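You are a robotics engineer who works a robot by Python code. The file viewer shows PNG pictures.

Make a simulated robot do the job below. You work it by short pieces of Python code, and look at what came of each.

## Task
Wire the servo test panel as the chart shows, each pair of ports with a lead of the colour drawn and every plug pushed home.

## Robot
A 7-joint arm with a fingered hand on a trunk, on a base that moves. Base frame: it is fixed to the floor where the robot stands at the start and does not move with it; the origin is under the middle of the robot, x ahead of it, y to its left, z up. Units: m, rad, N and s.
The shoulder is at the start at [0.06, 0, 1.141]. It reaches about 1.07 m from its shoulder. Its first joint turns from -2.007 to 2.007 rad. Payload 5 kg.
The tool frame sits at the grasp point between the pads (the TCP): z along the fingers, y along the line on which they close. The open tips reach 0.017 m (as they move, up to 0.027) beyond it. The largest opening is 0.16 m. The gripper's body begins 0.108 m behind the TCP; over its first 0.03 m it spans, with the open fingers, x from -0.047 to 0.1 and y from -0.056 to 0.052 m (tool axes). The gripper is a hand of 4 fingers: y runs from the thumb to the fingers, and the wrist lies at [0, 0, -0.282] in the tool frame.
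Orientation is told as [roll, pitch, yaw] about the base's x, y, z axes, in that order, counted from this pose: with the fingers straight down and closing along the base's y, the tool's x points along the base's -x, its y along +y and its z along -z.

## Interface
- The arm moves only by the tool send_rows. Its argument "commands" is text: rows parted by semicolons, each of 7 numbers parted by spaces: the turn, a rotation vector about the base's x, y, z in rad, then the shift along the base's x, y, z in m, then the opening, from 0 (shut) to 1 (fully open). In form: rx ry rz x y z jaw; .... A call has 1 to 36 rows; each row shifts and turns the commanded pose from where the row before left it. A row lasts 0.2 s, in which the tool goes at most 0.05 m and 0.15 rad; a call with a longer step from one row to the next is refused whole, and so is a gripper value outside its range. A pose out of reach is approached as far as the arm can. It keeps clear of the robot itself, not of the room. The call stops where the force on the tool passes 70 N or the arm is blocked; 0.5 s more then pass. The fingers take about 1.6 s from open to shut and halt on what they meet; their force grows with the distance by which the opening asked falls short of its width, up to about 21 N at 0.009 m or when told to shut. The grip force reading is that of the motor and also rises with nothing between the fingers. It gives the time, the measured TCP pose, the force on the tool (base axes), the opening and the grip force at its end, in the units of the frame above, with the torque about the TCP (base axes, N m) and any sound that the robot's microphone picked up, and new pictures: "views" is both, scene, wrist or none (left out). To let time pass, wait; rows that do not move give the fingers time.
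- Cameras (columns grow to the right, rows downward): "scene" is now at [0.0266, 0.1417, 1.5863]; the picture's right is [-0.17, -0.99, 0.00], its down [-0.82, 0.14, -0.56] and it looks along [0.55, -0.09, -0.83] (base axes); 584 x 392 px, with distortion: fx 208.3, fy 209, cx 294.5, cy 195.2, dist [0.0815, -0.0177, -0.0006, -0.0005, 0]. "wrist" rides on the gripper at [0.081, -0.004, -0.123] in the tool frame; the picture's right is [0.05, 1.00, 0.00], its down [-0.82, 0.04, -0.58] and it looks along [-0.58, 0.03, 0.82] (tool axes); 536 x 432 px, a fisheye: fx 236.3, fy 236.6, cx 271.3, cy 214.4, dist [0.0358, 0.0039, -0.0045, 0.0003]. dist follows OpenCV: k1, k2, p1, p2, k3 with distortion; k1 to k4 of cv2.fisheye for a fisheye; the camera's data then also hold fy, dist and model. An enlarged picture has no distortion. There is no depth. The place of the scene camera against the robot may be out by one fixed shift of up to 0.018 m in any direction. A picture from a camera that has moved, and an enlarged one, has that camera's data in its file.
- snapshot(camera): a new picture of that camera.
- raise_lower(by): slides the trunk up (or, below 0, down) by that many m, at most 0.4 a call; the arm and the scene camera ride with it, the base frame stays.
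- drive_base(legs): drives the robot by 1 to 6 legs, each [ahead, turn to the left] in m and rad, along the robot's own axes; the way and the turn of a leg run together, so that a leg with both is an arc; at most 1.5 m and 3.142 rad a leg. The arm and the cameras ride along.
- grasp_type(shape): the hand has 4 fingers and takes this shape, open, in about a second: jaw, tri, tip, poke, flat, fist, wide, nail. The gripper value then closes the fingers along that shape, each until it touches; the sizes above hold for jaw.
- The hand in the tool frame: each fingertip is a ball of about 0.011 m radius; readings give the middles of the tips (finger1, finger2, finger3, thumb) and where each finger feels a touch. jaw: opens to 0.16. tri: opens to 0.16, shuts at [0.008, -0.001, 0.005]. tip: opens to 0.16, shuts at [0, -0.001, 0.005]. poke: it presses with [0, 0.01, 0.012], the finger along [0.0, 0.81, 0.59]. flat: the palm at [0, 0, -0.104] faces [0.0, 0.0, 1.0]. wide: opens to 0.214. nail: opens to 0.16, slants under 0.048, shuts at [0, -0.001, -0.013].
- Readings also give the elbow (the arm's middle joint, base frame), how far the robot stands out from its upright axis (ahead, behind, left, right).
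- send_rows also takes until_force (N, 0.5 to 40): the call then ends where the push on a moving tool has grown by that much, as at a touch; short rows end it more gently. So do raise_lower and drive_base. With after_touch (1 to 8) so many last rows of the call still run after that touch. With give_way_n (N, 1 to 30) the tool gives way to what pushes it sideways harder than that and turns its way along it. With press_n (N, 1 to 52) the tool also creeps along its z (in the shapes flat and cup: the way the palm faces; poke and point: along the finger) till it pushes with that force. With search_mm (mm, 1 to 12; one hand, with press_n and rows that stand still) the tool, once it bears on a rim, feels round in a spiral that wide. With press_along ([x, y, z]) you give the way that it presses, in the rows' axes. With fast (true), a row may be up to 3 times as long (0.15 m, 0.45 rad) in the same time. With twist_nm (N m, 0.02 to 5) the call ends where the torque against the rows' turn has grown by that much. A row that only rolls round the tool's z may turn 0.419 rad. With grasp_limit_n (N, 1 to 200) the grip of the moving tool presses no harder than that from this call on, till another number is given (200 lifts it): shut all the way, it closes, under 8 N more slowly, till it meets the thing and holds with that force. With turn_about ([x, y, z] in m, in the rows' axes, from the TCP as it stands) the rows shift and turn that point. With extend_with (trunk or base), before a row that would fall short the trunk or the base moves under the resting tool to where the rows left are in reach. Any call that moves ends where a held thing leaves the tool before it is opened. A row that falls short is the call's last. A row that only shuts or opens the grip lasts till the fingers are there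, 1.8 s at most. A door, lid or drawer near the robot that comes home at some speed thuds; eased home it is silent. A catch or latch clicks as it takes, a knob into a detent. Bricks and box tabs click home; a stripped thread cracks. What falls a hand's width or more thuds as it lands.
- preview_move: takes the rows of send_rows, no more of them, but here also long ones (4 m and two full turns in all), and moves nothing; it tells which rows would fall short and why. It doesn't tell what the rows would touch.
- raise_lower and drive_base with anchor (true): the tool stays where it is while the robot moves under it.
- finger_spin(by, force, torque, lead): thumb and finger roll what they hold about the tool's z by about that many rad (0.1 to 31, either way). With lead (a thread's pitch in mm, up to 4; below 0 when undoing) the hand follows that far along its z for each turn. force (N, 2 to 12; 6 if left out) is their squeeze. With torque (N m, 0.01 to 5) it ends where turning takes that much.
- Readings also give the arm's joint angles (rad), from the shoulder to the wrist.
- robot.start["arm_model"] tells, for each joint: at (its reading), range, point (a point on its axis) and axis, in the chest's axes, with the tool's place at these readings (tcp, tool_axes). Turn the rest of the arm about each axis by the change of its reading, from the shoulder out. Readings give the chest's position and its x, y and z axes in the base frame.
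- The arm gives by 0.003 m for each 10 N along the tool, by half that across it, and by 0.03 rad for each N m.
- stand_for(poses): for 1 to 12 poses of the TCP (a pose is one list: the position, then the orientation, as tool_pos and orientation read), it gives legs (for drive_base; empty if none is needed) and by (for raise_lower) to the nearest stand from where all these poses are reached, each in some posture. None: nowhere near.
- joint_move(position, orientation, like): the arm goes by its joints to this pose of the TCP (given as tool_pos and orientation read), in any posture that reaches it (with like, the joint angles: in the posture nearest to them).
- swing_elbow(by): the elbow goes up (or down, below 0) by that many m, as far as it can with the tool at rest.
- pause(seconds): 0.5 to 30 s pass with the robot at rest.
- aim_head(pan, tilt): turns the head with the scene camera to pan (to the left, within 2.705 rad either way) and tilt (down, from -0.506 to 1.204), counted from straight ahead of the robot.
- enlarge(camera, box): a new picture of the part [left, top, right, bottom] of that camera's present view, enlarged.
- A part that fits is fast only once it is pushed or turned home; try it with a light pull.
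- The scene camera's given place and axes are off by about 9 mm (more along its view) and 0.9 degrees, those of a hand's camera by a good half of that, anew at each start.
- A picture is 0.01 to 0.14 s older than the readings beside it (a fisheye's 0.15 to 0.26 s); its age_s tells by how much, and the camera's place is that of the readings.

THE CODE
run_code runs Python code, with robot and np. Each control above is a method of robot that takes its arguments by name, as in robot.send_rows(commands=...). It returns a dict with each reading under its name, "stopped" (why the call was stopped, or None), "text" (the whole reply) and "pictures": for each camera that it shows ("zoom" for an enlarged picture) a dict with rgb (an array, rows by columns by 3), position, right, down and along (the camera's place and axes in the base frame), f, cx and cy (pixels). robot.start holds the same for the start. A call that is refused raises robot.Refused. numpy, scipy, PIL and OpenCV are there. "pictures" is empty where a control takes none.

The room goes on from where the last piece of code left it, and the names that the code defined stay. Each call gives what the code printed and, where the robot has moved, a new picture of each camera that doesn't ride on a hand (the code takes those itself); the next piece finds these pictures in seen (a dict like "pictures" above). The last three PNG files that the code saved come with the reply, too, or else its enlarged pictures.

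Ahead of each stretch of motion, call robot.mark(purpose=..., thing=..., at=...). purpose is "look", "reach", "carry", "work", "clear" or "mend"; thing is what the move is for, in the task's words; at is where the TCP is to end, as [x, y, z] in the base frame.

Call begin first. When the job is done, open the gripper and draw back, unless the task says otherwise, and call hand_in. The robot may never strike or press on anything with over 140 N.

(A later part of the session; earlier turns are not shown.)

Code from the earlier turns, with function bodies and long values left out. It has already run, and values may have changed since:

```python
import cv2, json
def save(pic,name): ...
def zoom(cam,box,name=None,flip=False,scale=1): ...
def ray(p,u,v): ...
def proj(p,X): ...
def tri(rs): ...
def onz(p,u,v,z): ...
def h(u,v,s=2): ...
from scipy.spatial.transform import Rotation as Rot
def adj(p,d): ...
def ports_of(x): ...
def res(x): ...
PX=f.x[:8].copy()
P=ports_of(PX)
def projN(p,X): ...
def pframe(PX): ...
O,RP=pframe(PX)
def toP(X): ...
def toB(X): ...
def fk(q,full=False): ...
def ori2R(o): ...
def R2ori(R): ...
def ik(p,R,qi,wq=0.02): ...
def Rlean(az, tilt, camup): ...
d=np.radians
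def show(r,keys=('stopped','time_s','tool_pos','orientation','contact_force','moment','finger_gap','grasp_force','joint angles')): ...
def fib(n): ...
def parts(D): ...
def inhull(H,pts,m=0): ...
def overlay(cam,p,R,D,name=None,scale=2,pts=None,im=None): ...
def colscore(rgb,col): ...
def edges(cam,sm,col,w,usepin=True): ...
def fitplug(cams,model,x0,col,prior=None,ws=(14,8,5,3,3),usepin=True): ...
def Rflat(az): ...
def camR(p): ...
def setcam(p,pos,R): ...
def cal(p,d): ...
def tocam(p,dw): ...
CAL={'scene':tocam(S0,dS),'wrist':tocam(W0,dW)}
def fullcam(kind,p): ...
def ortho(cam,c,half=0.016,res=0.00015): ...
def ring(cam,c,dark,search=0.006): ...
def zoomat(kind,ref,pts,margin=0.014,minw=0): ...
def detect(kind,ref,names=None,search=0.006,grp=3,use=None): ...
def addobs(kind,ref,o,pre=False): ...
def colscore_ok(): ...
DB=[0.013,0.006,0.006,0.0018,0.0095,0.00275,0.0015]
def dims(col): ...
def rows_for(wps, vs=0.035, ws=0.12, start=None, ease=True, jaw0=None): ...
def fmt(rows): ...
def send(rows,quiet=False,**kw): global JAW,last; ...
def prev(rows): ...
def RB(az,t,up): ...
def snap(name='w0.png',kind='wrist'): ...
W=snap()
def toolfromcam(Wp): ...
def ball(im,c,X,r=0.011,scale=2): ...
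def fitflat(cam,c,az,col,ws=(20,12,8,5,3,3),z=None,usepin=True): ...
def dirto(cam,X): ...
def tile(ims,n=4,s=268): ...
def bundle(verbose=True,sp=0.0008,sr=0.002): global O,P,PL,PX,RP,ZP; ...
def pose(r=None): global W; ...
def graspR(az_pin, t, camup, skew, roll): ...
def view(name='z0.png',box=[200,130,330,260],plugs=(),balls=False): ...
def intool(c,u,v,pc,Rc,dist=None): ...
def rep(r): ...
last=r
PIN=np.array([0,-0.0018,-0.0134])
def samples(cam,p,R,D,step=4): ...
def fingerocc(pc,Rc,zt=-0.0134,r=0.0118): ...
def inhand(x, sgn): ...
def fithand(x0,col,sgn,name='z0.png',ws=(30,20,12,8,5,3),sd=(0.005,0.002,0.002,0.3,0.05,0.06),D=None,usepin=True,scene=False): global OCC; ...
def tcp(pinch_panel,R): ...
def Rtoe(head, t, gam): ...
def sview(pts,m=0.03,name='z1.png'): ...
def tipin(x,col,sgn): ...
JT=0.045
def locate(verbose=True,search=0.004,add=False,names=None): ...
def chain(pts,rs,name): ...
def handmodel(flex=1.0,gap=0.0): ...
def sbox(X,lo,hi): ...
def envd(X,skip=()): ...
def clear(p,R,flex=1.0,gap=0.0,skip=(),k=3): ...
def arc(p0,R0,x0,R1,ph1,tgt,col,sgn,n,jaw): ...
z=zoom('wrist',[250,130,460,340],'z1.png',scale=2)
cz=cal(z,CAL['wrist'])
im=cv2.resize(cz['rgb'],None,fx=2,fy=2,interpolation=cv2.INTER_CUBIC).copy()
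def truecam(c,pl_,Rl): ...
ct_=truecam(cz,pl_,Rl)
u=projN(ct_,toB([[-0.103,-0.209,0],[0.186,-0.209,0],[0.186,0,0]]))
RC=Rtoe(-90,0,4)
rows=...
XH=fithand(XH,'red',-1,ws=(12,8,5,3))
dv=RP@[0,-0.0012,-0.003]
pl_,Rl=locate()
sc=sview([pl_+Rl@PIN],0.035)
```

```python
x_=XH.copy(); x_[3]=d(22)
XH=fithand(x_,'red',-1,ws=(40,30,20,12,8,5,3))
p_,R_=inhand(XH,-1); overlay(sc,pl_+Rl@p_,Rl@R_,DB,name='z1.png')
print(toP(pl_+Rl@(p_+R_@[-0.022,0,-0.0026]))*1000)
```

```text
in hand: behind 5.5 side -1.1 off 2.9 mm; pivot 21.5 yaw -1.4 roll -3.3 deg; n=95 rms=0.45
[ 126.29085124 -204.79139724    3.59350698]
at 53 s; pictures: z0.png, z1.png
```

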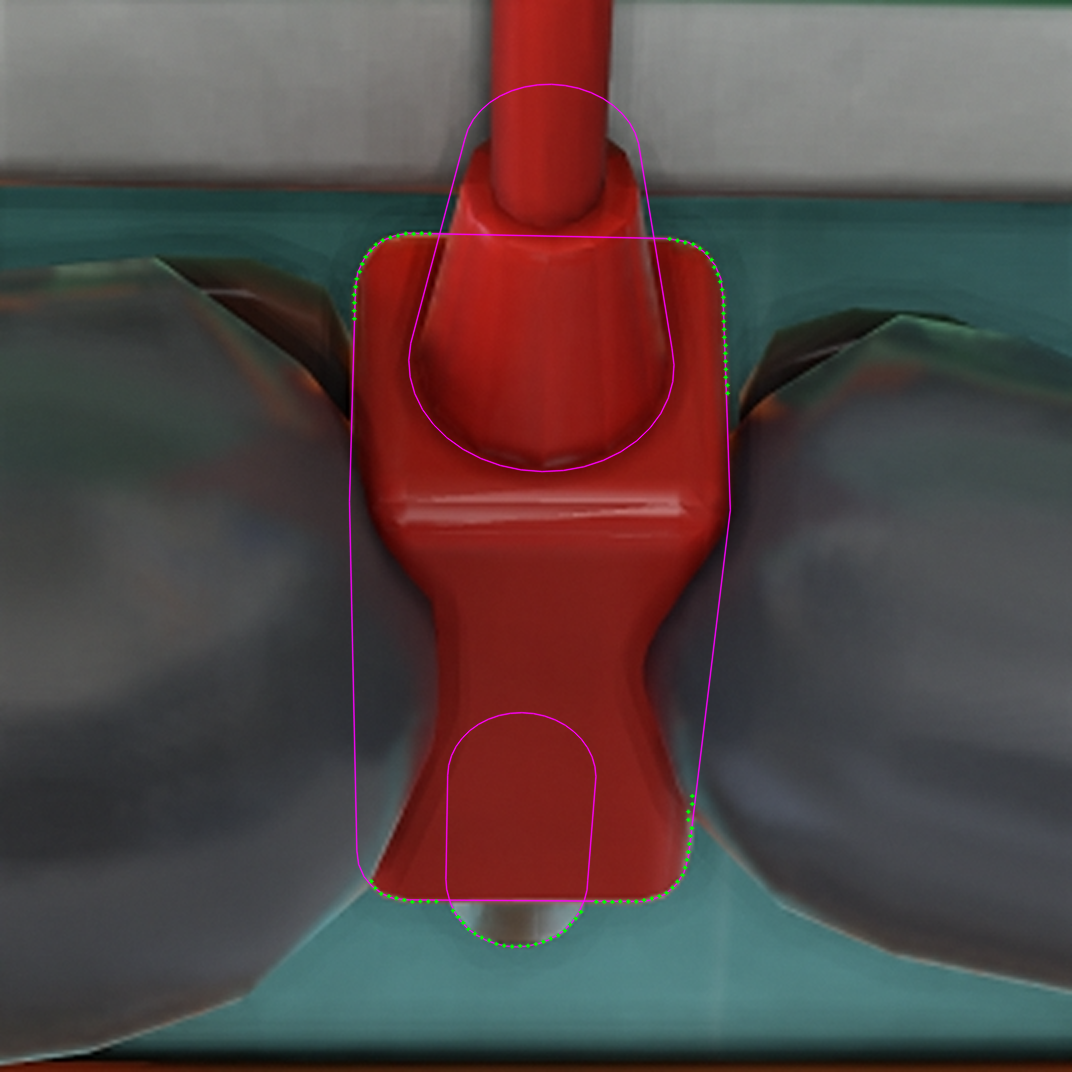

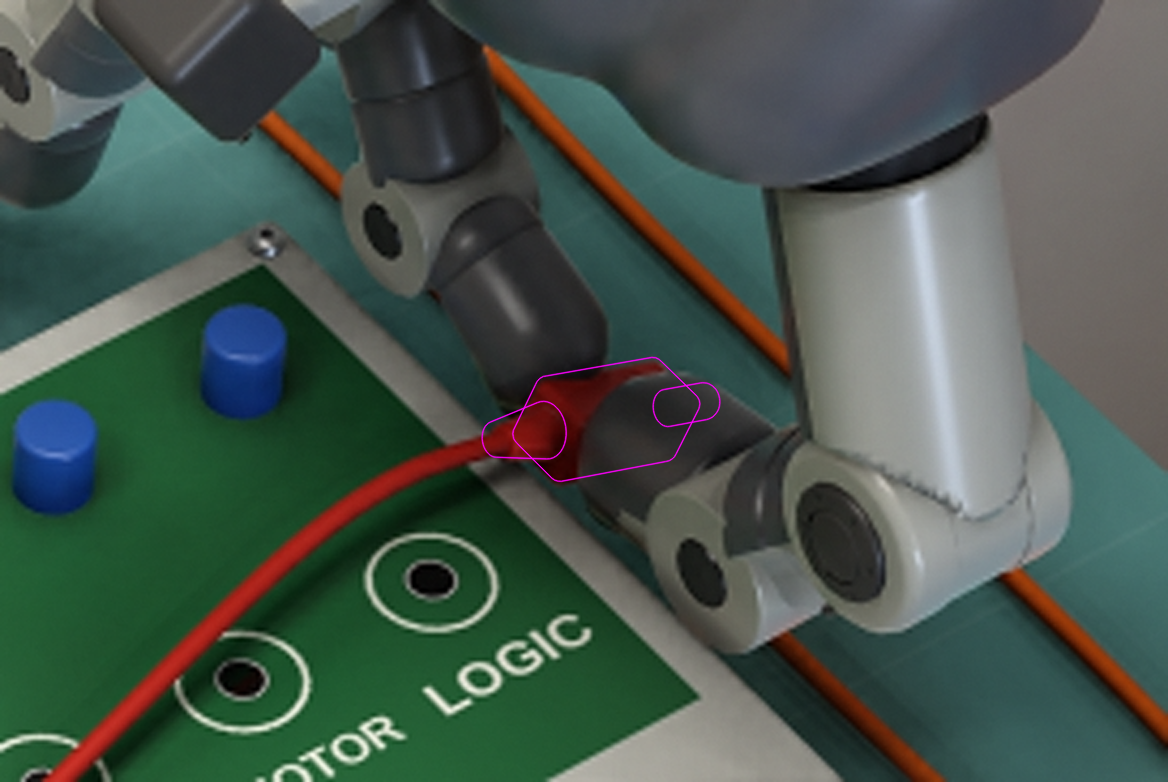

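```python
dv=RP@[0,0.0006,-0.0015]
r=send([[0,0,0,*dv,JT]]+[[0,0,0,0,0,-0.0017,JT]]*6+[[0]*6+[JT]]*2,until_force=10)
pl_,Rl=locate(); print('pinch',(toP(pl_+Rl@PIN)*1000).round(1),clear(pl_,Rl))
c=view('z2.png',box=[228,165,292,255]); sc=sview([pl_+Rl@PIN],0.035)
```

```text
stop:  | t 55.0 TCP [ 0.1285 -0.2218 -0.0231] F [ 0.8 -1.5  0.9] M [0.06 0.   0.09] gap 0.0067 grip 0.2 q [ 0.75  1.12  0.92  1.45 -1.27  1.16 -0.38]
   mean force: [0.88, -1.98, 1.14] | touch: [-, [-0.0001, 0.005, -0.0133], -, [0.0136, -0.0416, -0.0219]]
rings 3 shift [ 0.5 -0.9 -2.2] rot [ 0.5 -1.4 -1. ] rms 0.59
pinch [ 127.6 -221.8   -9.7] [('thumb/panel', np.float64(1.0)), ('finger/panel', np.float64(1.6)), ('outer+1/chart', np.float64(3.3))]
at 55 s; pictures: scene, z2.png, z1.png
```

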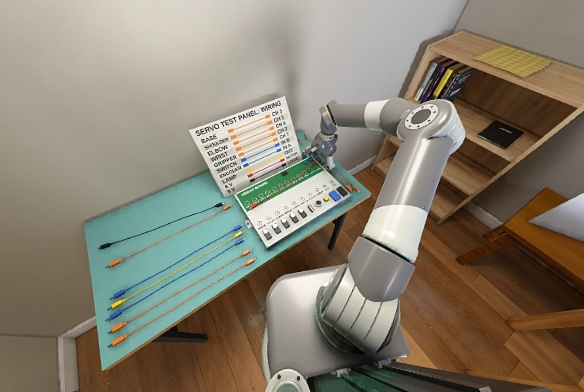

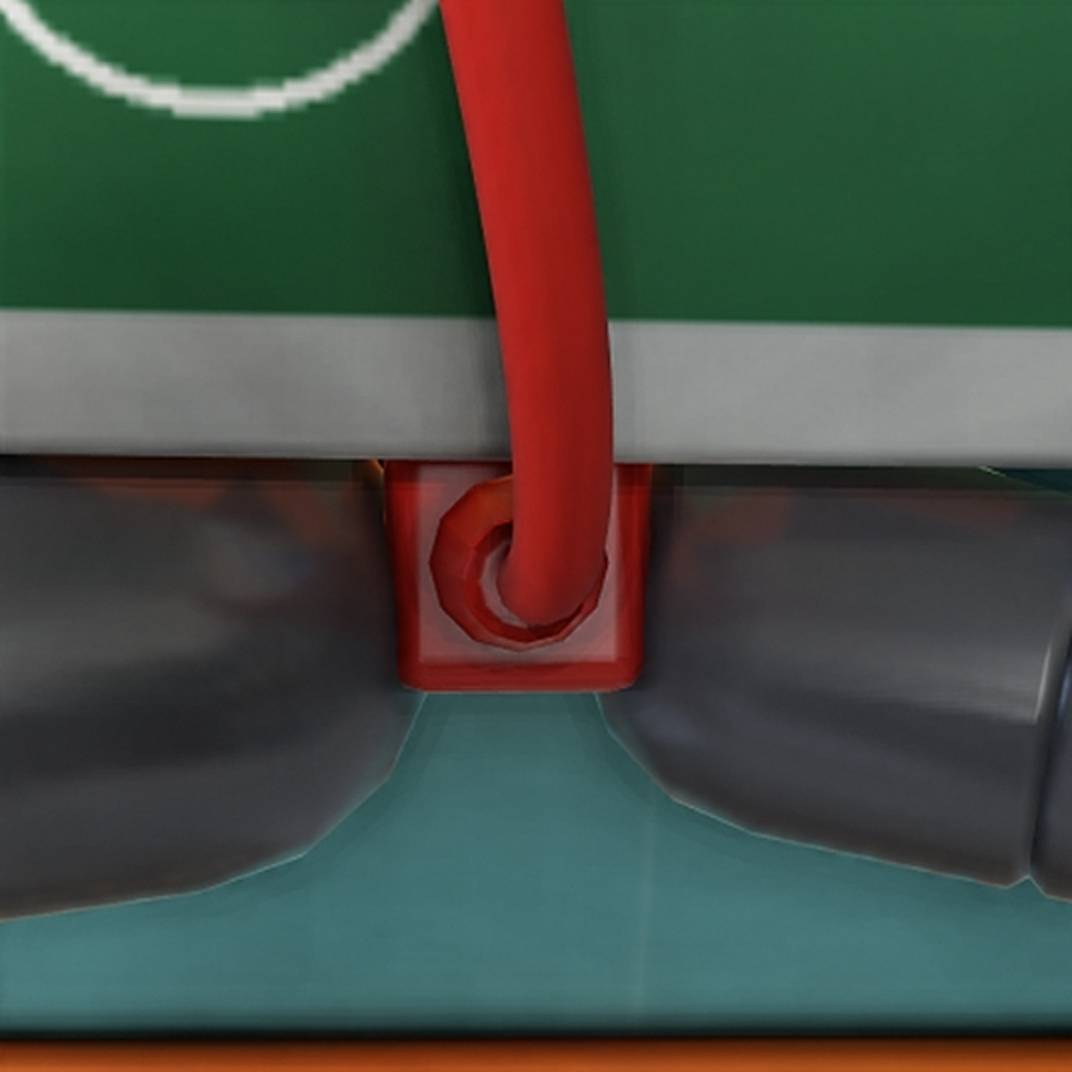

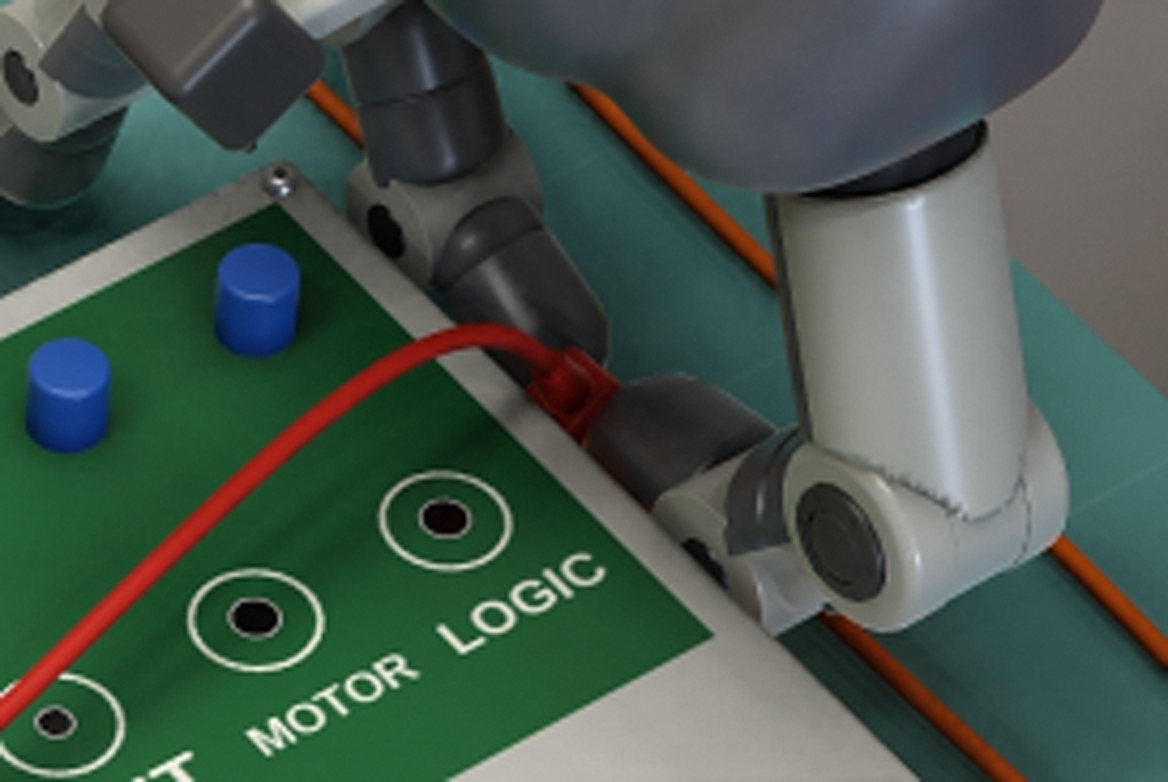

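```python
robot.mark(purpose='carry',thing='red lead, first plug',at=(P['6V']+[0,0,0.02]).tolist())
XH[3]=d(57); XH[2]=0.0025; ct,Rp=tipin(XH,'red',-1)
RT=Rtoe(-95,26,10); tp=P['6V']+[0,0,0.009]-RT@ct; print(clear(tp-[0,0,0.009],RT),(RP.T@RT@Rp[:,0]).round(2))
R1=Rtoe(-92,10,6)
rows=rows_for([(pl_+RP@[0,-0.002,0.02],None,JT),(tcp([0.11,-0.215,0.05],R1),R1,JT),(tp+RP@[0.015,-0.008,0.02],RT,JT),(tp,RT,JT)],start=(pl_,Rl),vs=0.025)
r=send(np.r_[rows,[[0]*6+[JT]]*2]); pl_,Rl=locate(add=True)
XH=fithand(XH,'red',-1,ws=(30,20,12,8,5,3),usepin=False); ct,Rp=tipin(XH,'red',-1)
print('tip centre - hole (mm)',((pl_+Rl@ct-P['6V'])@RP*1000).round(2),'axis',(RP.T@Rl@Rp[:,0]).round(3)); print(clear(pl_,Rl))
sc=sview([pl_+Rl@PIN],0.04); p_,R_=inhand(XH,-1); overlay(sc,pl_+Rl@p_,Rl@R_,DB,name='z1.png'); snap()
```

```text
[('outer-1/panel', np.float64(2.8)), ('thumb/parts', np.float64(4.4)), ('nail/panel', np.float64(8.5))] [ 0.14 -0.14 -0.98]
stop:  | t 57.9 TCP [ 0.001  -0.1366  0.0248] F [ 1.2 -0.6  0.1] M [-0.02  0.03  0.  ] gap 0.0075 grip 0.1 q [ 1.26  1.12  1.18  1.84 -0.98  1.14 -0.56]
   mean force: [0.18, 0.21, -0.17]
rings 11 shift [-0.2 -0.   0.4] rot [-0.6  0.5 -1.2] rms 0.22
Traceback (most recent call last):
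  File "code50", line 8, in <module>
    XH=fithand(XH,'red',-1,ws=(30,20,12,8,5,3),usepin=False); ct,Rp=tipin(XH,'red',-1)
  File "code33", line 25, in fithand
    x,E,f=fitplug([cam],mdl,x0,col,prior=lambda x:(x-x0)/np.array(sd)*2,ws=ws,usepin=usepin); OCC=[]
          ~~~~~~~^^^^^^^^^^^^^^^^^^^^^^^^^^^^^^^^^^^^^^^^^^^^^^^^^^^^^^^^^^^^^^^^^^^^^^^^^^^
  File "code12", line 75, in fitplug
    f=least_squares(r,x,x_scale='jac'); x=f.x
  File "code12", line 73, in r
    o=np.concatenate(o); c_=max(0.7,w/4); o=np.sign(o)*c_*np.sqrt(np.log1p((o/c_)**2))
ValueError: need at least one array to concatenate
at 58 s; pictures: scene, 271_zoom.png, 272_zoom.png, 274_zoom.png
```

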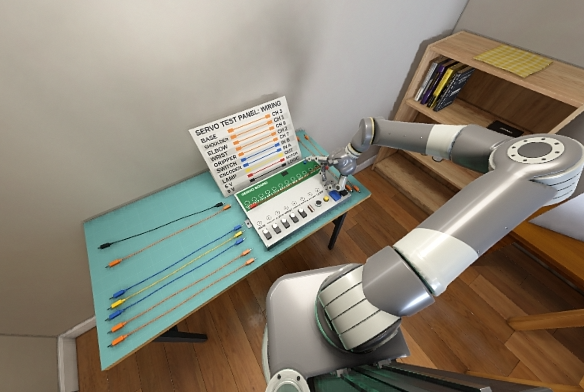

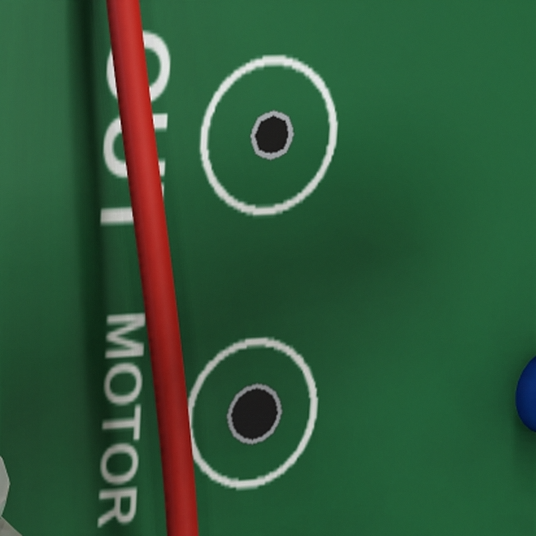

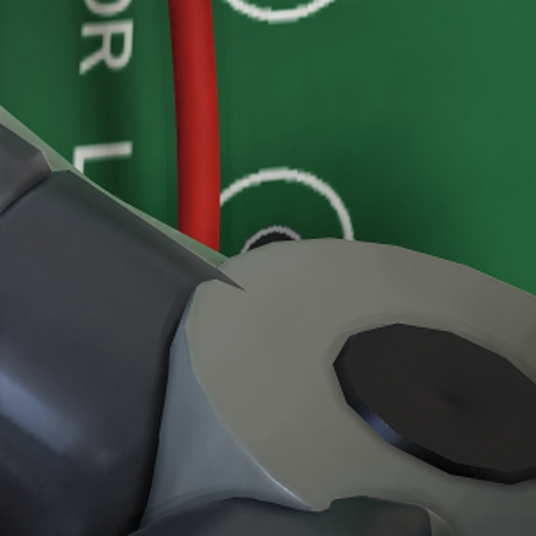

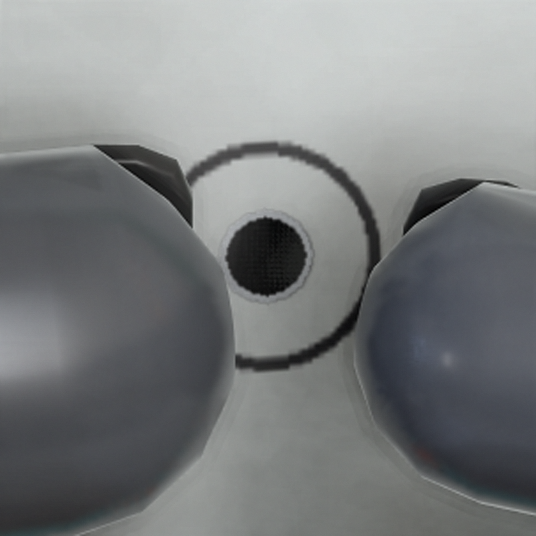

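```python
snap(); sc=sview(toB([[0.0,0.2,0],[0.2,0.2,0],[0.2,-0.3,0],[0,-0.3,0]]),0.01); sc=sview(toB([[0.12,-0.22,-0.01]]),0.06,'z0.png'); print(last['fingertips'])
```

```text
[[0.0302, 0.1242, -0.015], [0.0011, 0.0135, -0.0117], [-0.0296, 0.1244, -0.0149], [0.0003, -0.0175, -0.0138]]
at 58 s; pictures: w0.png, z1.png, z0.png
```

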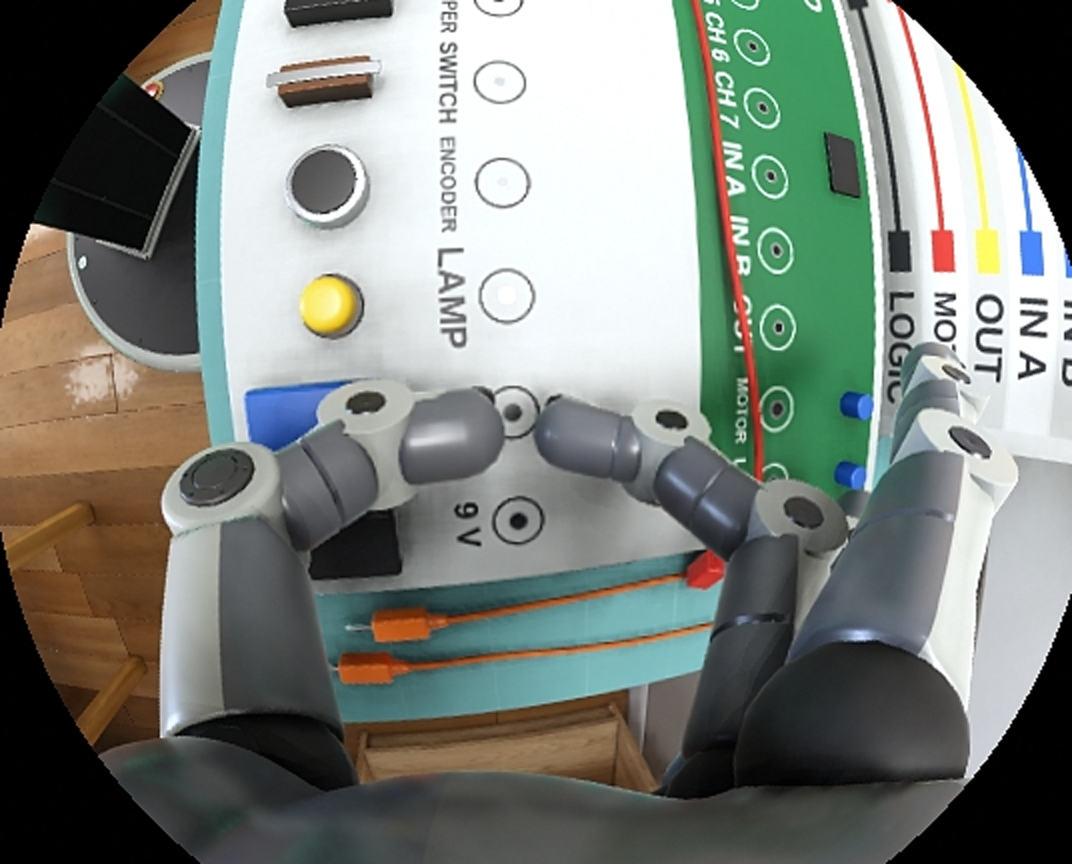

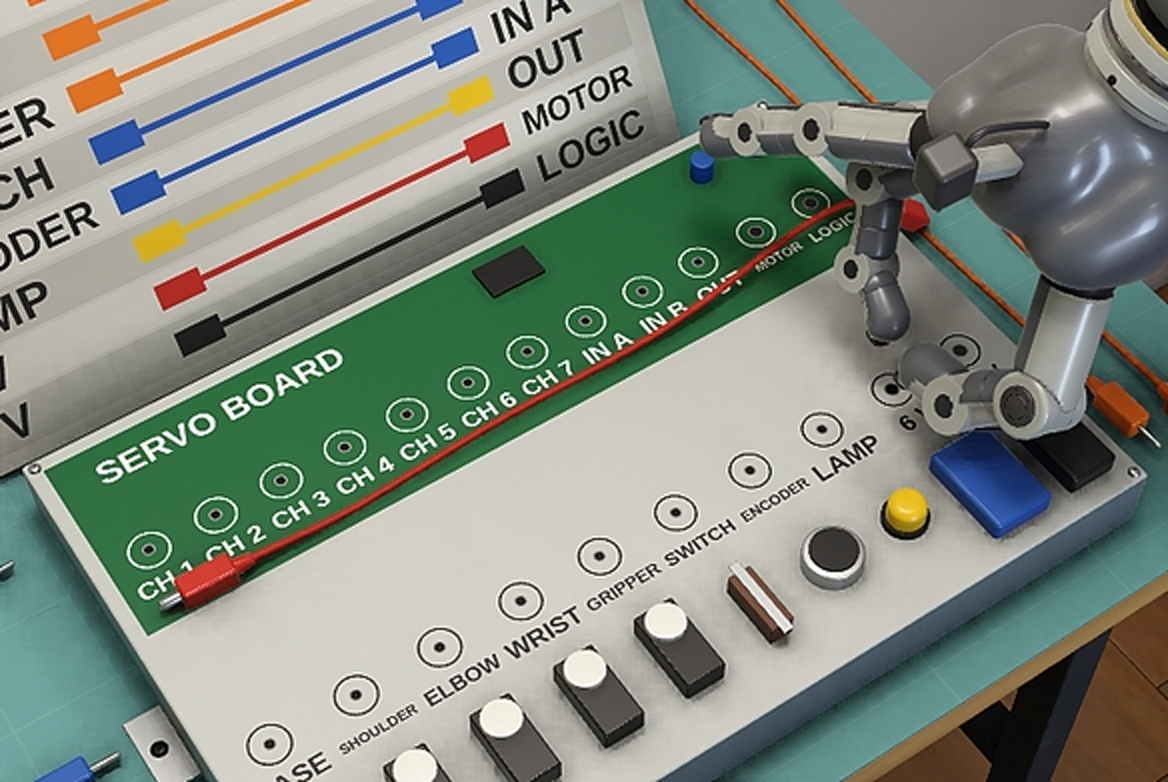

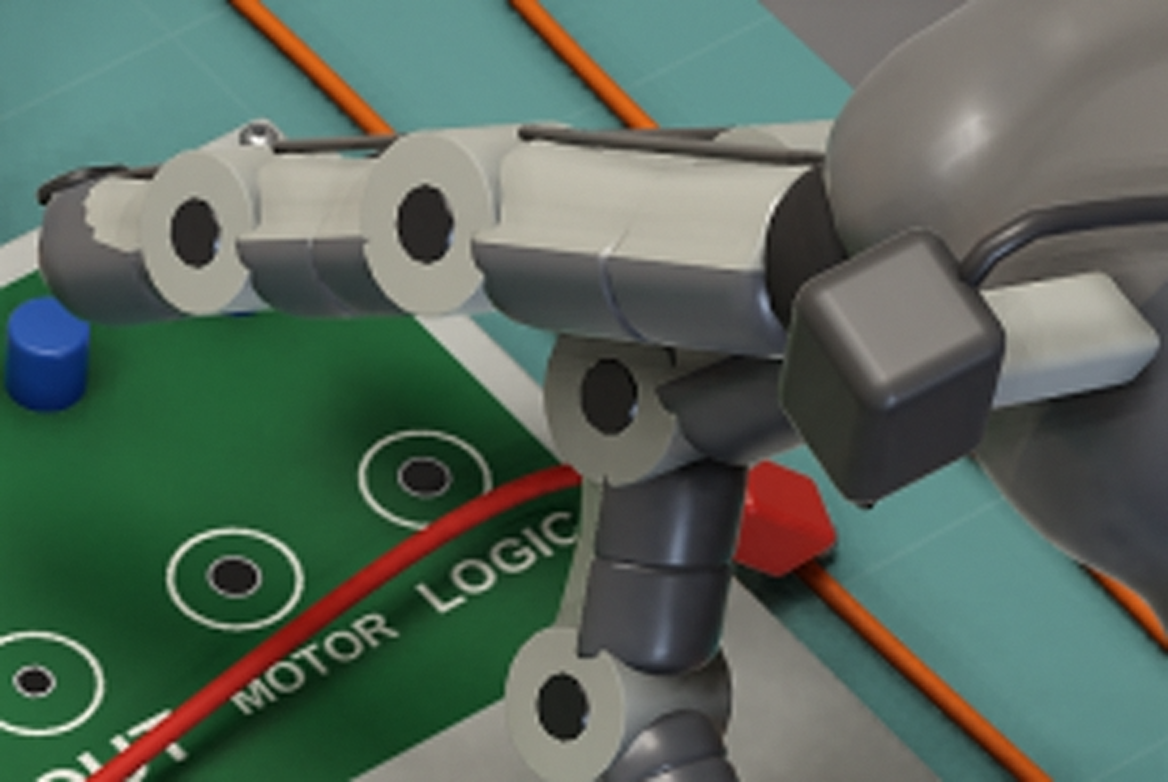

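```python
robot.mark(purpose='mend',thing='red lead, first plug',at=toB([0.105,-0.232,-0.02]).tolist())
print(toP(onz(sc,*h(785,520),O[2]-0.016)))
RC=Rtoe(-92,10,3)
rows=rows_for([(tcp([0.04,-0.18,0.055],Rtoe(-94,20,7)),Rtoe(-94,20,7),0.14),(tcp([0.103,-0.232,0.035],RC),RC,0.14)],start=(pl_,Rl))
r=send(np.r_[rows,[[0]*6+[0.14]]*2]); pl_,Rl=locate(add=True); print('pinch',(toP(pl_+Rl@PIN)*1000).round(1),clear(pl_,Rl,flex=0,gap=0.013))
c=view('z0.png',box=[200,120,330,250]); sc=sview([toB([0.105,-0.232,-0.01])],0.045)
```

```text
[ 0.0884065  -0.23278118 -0.016     ]
stop:  | t 59.9 TCP [ 0.1038 -0.2303  0.0221] F [0. 0. 0.] M [ 0.04 -0.01  0.01] gap 0.0203 grip 0.0 q [ 0.84  1.12  0.99  1.35 -1.14  1.36 -0.62]
   mean force: [0.38, -0.3, -0.61]
rings 6 shift [ 2.2 -1.3 -1. ] rot [ 0.6 -0.5 -0.8] rms 0.51
pinch [ 103.  -232.8   34.4] [('nail/panel', np.float64(26.6)), ('thumb/panel', np.float64(29.9)), ('outer+1/chart', np.float64(30.4))]
at 60 s; pictures: scene, z0.png, z1.png
```

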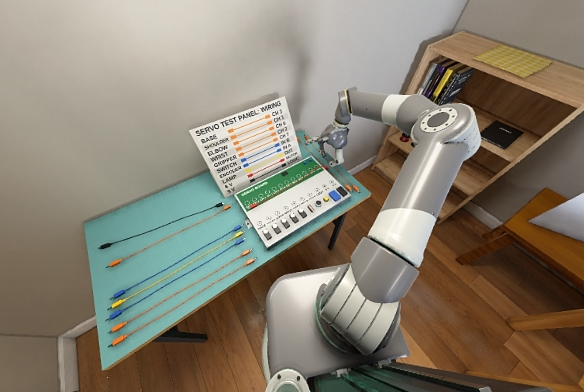

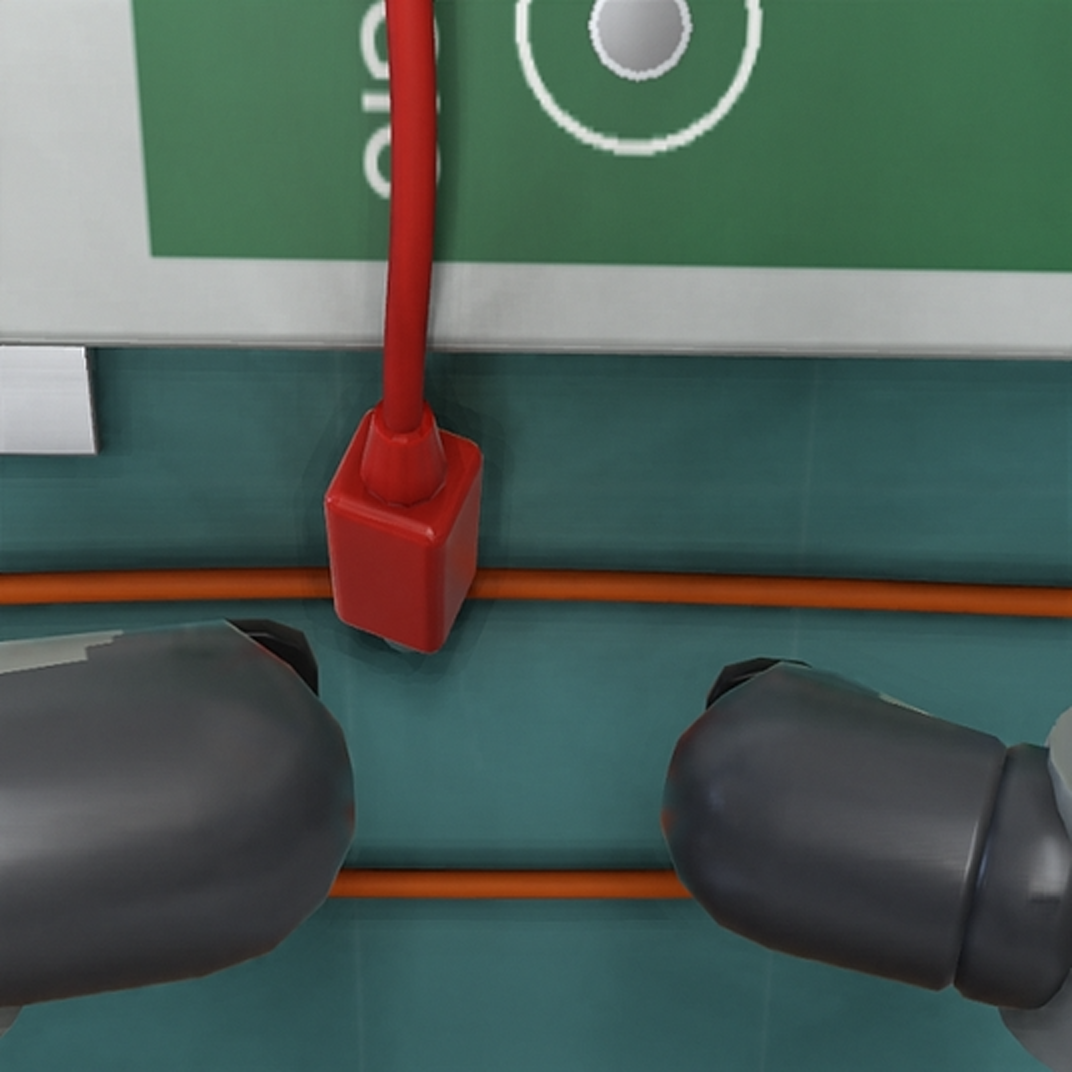

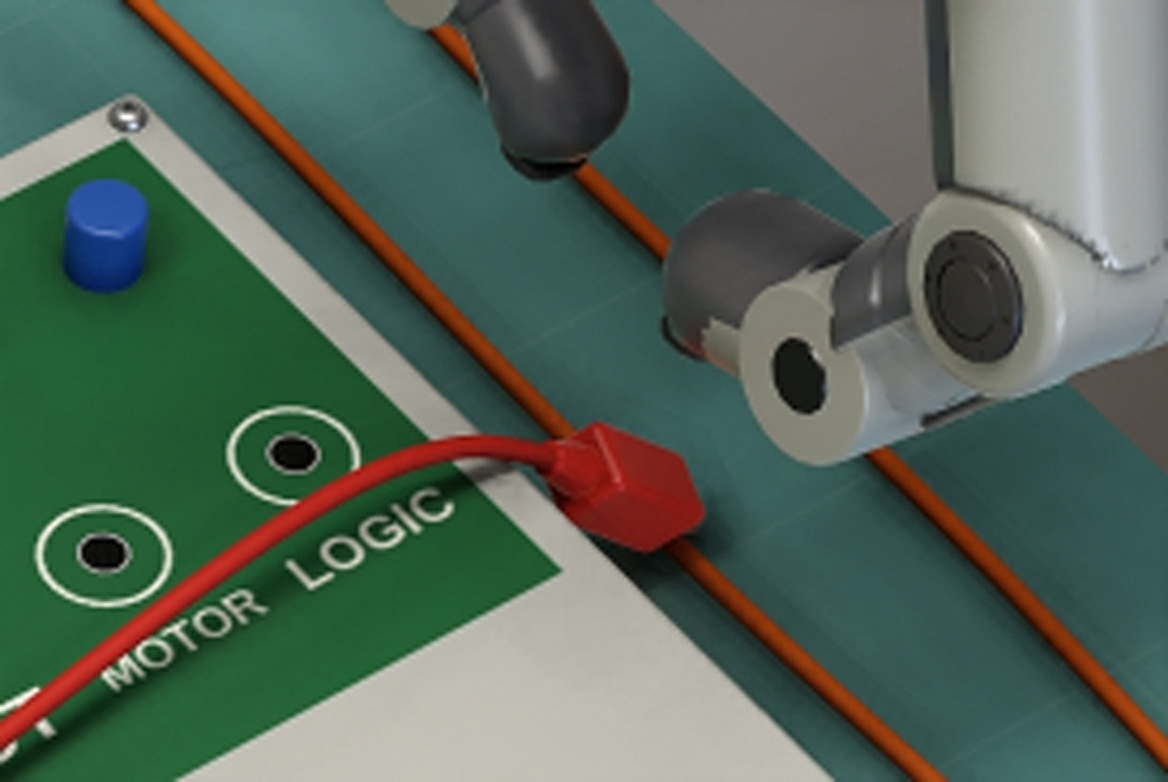

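```python
def Rplug(az,pitch,roll): return Rflat(az)@Rot.from_euler('y',pitch).as_matrix()@Rot.from_euler('x',roll).as_matrix()
cw=truecam(c,pl_,Rl); X,e=tri([ray(cw,*h(404,540)),ray(sc,*h(632,488))]); print(toP(X),e)
best=[]
for roll in(-25,25):
    mdl=lambda x:(x[:3],Rplug(*x[3:6]),DB); x0=np.r_[X,PX[3]+d(-92),d(45),d(roll)]
    x,E,f=fitplug([cw,sc],mdl,x0,'red',ws=(16,12,8,5,3,3),usepin=False,prior=lambda x:(x-x0)/[.005,.005,.005,.3,.3,.3]); best.append((f.cost/sum(map(len,E)),x)); print(roll,toP(x[:3]).round(4),np.degrees(x[3:]-[PX[3],0,0]).round(1),[len(e) for e in E],f.cost)
x=min(best,key=lambda t:t[0])[1]; overlay(cw,*mdl(x),name='z0.png'); overlay(sc,*mdl(x),name='z1.png')
pp,PR,_=mdl(x); print('tip',toP(pp+PR@[0.0225,0,0]))
for lean in(0,10):
  for gam in(3,8,14):
    R=Rtoe(-92,lean,gam); g=pp-PR[:,0]*0.004; print(lean,gam,clear(g-R@PIN,R,flex=0,gap=0.013),clear(g-R@PIN,R,flex=1))
```

```text
[ 0.09404393 -0.23324125 -0.01972188] [0.0004550303978677642, 0.0004550303978677992]
-25 [ 0.094  -0.2321 -0.0192] [-93.7  52.2 -33.4] [34, 35] 19.198202203509375
25 [ 0.0944 -0.2322 -0.0192] [-92.   44.2  19.8] [58, 36] 9.501922572380492
tip [ 0.09386954 -0.24829732 -0.03485464]
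0 3 [('thumb/panel', np.float64(5.9)), ('nail/table', np.float64(6.3)), ('thumb/table', np.float64(7.8))] [('outer+1/panel', np.float64(-12.1)), ('outer+1/table', np.float64(-3.7)), ('outer-1/table', np.float64(-3.7))]
0 8 [('nail/table', np.float64(4.3)), ('thumb/panel', np.float64(5.4)), ('thumb/table', np.float64(5.9))] [('outer+1/panel', np.float64(-11.1)), ('outer+1/table', np.float64(4.9)), ('outer-1/table', np.float64(4.9))]
0 14 [('nail/table', np.float64(2.1)), ('thumb/table', np.float64(3.5)), ('thumb/panel', np.float64(4.7))] [('outer+1/panel', np.float64(-7.8)), ('nail/table', np.float64(3.7)), ('thumb/panel', np.float64(5.0))]
10 3 [('nail/table', np.float64(5.3)), ('thumb/table', np.float64(7.8)), ('finger/table', np.float64(8.4))] [('outer+1/panel', np.float64(-10.4)), ('outer-1/table', np.float64(-8.6)), ('outer+1/table', np.float64(1.8))]
10 8 [('nail/table', np.float64(3.3)), ('thumb/table', np.float64(5.9)), ('thumb/panel', np.float64(8.4))] [('outer+1/panel', np.float64(-9.1)), ('outer-1/table', np.float64(0.0)), ('nail/table', np.float64(4.2))]
10 14 [('nail/table', np.float64(1.1)), ('thumb/table', np.float64(3.5)), ('thumb/panel', np.float64(8.4))] [('outer+1/panel', np.float64(-7.2)), ('nail/table', np.float64(2.7)), ('thumb/table', np.float64(5.1))]
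at 60 s; pictures: z0.png, z1.png
```

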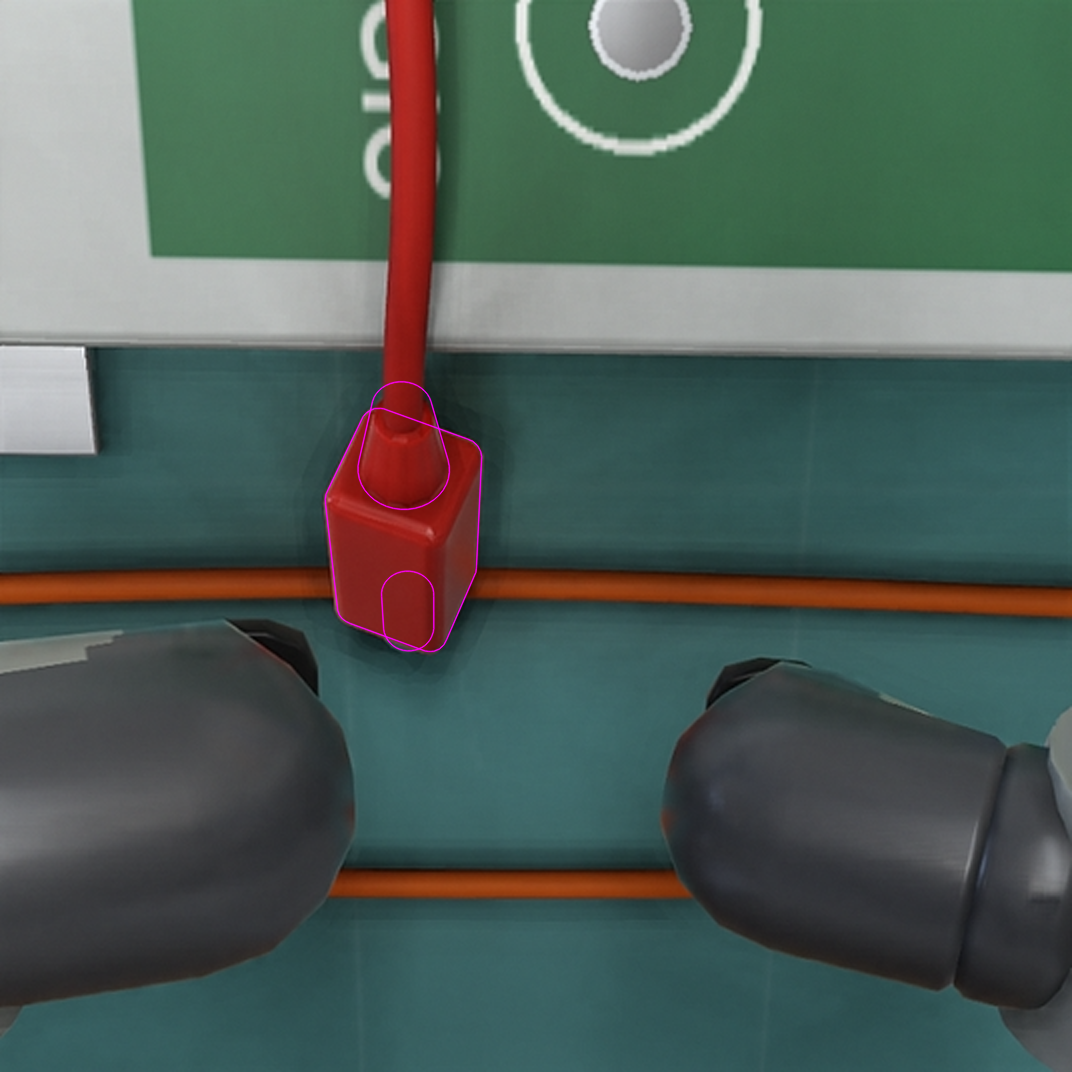

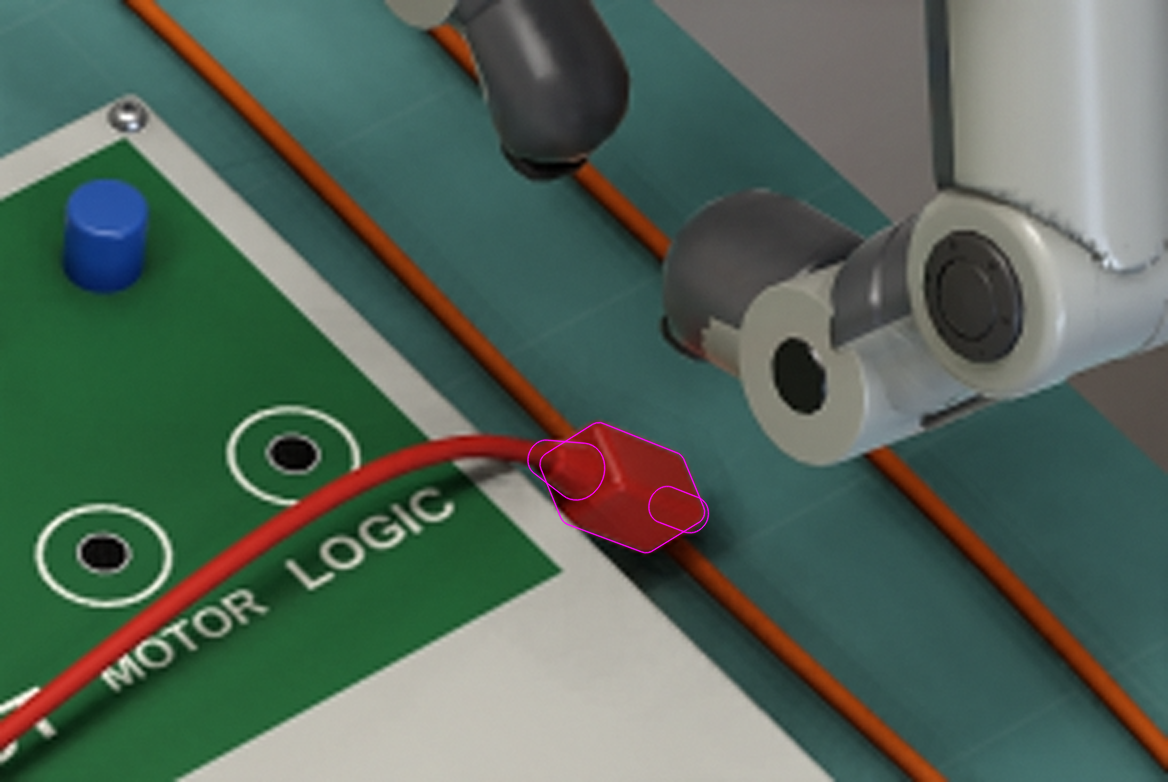

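```python
PIN=np.array([0,-0.0022,-0.0128])
RG=Rtoe(-95,3,9); g=pp-PR[:,0]*0.0055; GP=g-RG@PIN; print(clear(GP,RG,flex=0,gap=0.012))
rows=rows_for([(GP+RP@[0,-0.003,0.02],RG,0.14),(GP,RG,0.14)],start=(pl_,Rl),vs=0.012)
r=send(np.r_[rows,[[0]*6+[0.14]]],until_force=4)
pl_,Rl=locate(); print('pinch-g',((pl_+Rl@PIN-g)@RP*1000).round(1)); c=view('z0.png',box=[215,160,305,250]); sc=sview([g],0.04)
```

```text
[('thumb/panel', np.float64(2.7)), ('nail/table', np.float64(5.4)), ('thumb/table', np.float64(7.2))]
stop:  | t 62.4 TCP [ 0.0972 -0.2295 -0.028 ] F [ 0.1 -0.   0.2] M [-0.04 -0.02 -0.01] gap 0.0203 grip 0.1 q [ 0.9   1.11  0.96  1.59 -1.24  1.01 -0.27]
rings 3 shift [ 2.1 -2.1  0. ] rot [-0.6 -1.8 -2.3] rms 0.66
pinch-g [ 1.  -1.7  0.4]
at 62 s; pictures: scene, z0.png, z1.png
```

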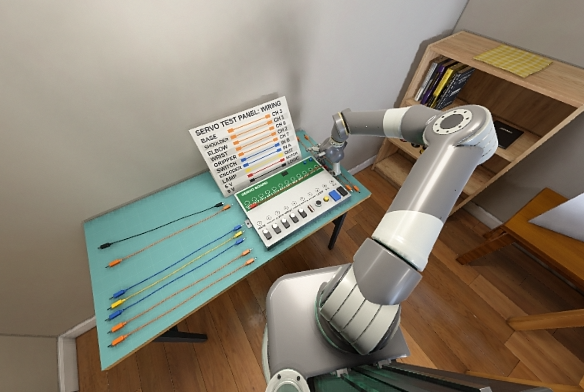

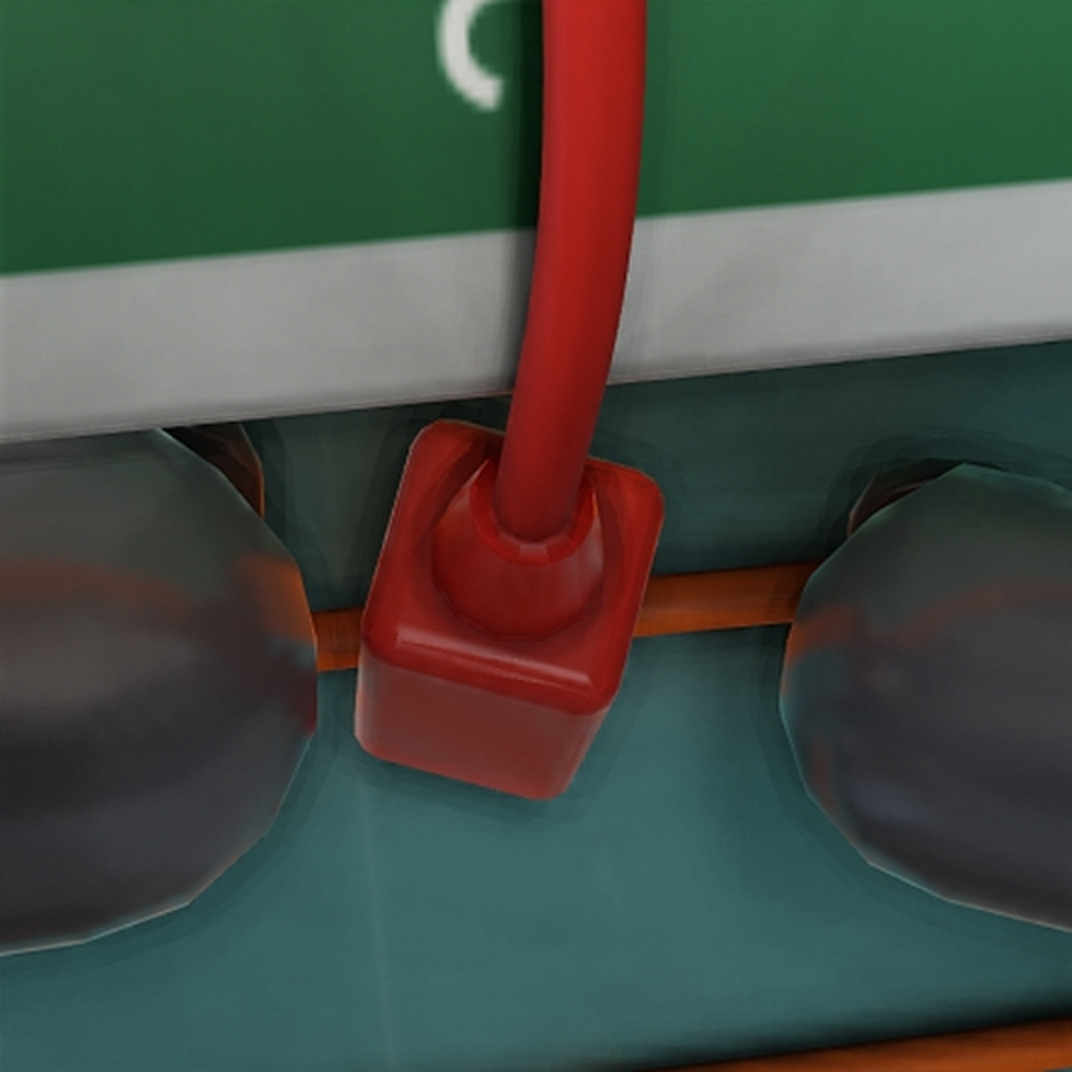

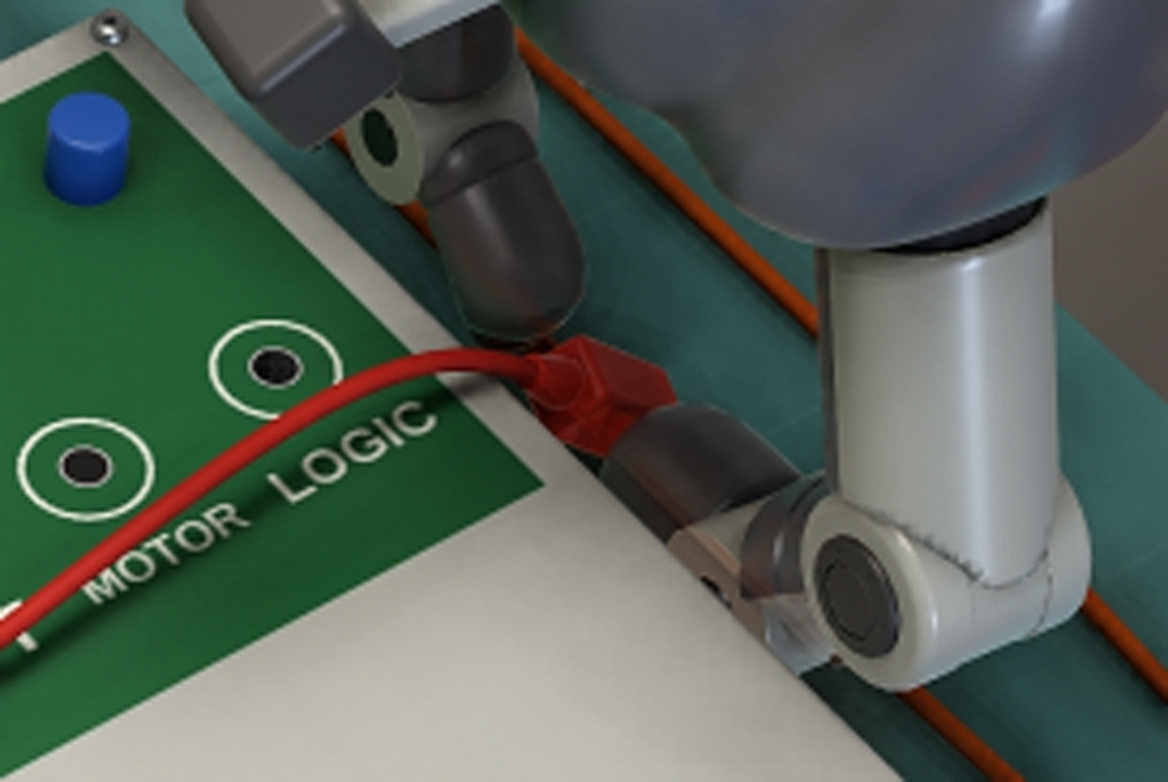

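```python
dv=RP@[-0.0015,0.0015,-0.0012]
r=send([[0,0,0,*dv,0.14],[0,0,0,0,0,0,0.0],[0,0,0,0,0,0,0]],grasp_limit_n=8); print(r['fingertips']); c=view('z2.png',box=[215,160,305,250])
robot.mark(purpose='carry',thing='red lead, first plug',at=(P['6V']+[0,0,0.02]).tolist())
pc,Rc=pose()
r=send(np.r_[rows_for([(pc+RP@[0,-0.001,0.02],None,0),(pc+RP@[-0.008,0.004,0.06],None,0)],vs=0.012),[[0]*7]]); print(r['fingertips'])
XH=fithand([0.005,0,0.003,d(42),0,0],'red',-1,ws=(40,30,20,12,8,5,3),usepin=False,sd=(0.005,0.002,0.003,0.3,0.1,0.1))
pl_,Rl=locate(); sc=sview([pl_+Rl@PIN],0.04); p_,R_=inhand(XH,-1); overlay(sc,pl_+Rl@p_,Rl@R_,DB,name='z1.png')
```

```text
stop:  | t 64.1 TCP [ 0.0972 -0.2256 -0.0285] F [-0.2  0.1  0. ] M [-0.02 -0.07 -0.02] gap 0.0085 grip 7.7 q [ 0.91  1.1   0.96  1.6  -1.24  1.01 -0.27]
   mean force: [-0.09, 0.08, -0.24] | touch: [-, [0.0001, 0.006, -0.0115], -, [-0.0015, -0.006, -0.0139]]
[[0.0299, 0.1073, -0.0031], [-0.0003, 0.0143, -0.0113], [-0.0302, 0.1081, -0.0025], [-0.0007, -0.0157, -0.015]]
stop:  | t 66.2 TCP [ 0.0888 -0.2237  0.0319] F [-0.4 -0.4 -0.1] M [-0.02  0.01  0.01] gap 0.0086 grip 8.1 q [ 0.96  1.01  1.03  1.63 -1.2   1.09 -0.32]
   touch: [-, [-0.0001, 0.0055, -0.0116], -, [0.0003, -0.0063, -0.0159]]
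[[0.0296, 0.098, 0.003], [-0.0003, 0.0143, -0.0113], [-0.0297, 0.1002, 0.0032], [-0.0007, -0.0157, -0.015]]
in hand: behind 3.0 side -2.0 off 5.0 mm; pivot 36.9 yaw -0.1 roll 1.1 deg; n=44 rms=0.54
rings 6 shift [ 0.7 -0.9 -0.5] rot [ 0.6 -0.7 -2.7] rms 0.33
at 66 s; pictures: scene, z2.png, z0.png, z1.png
```

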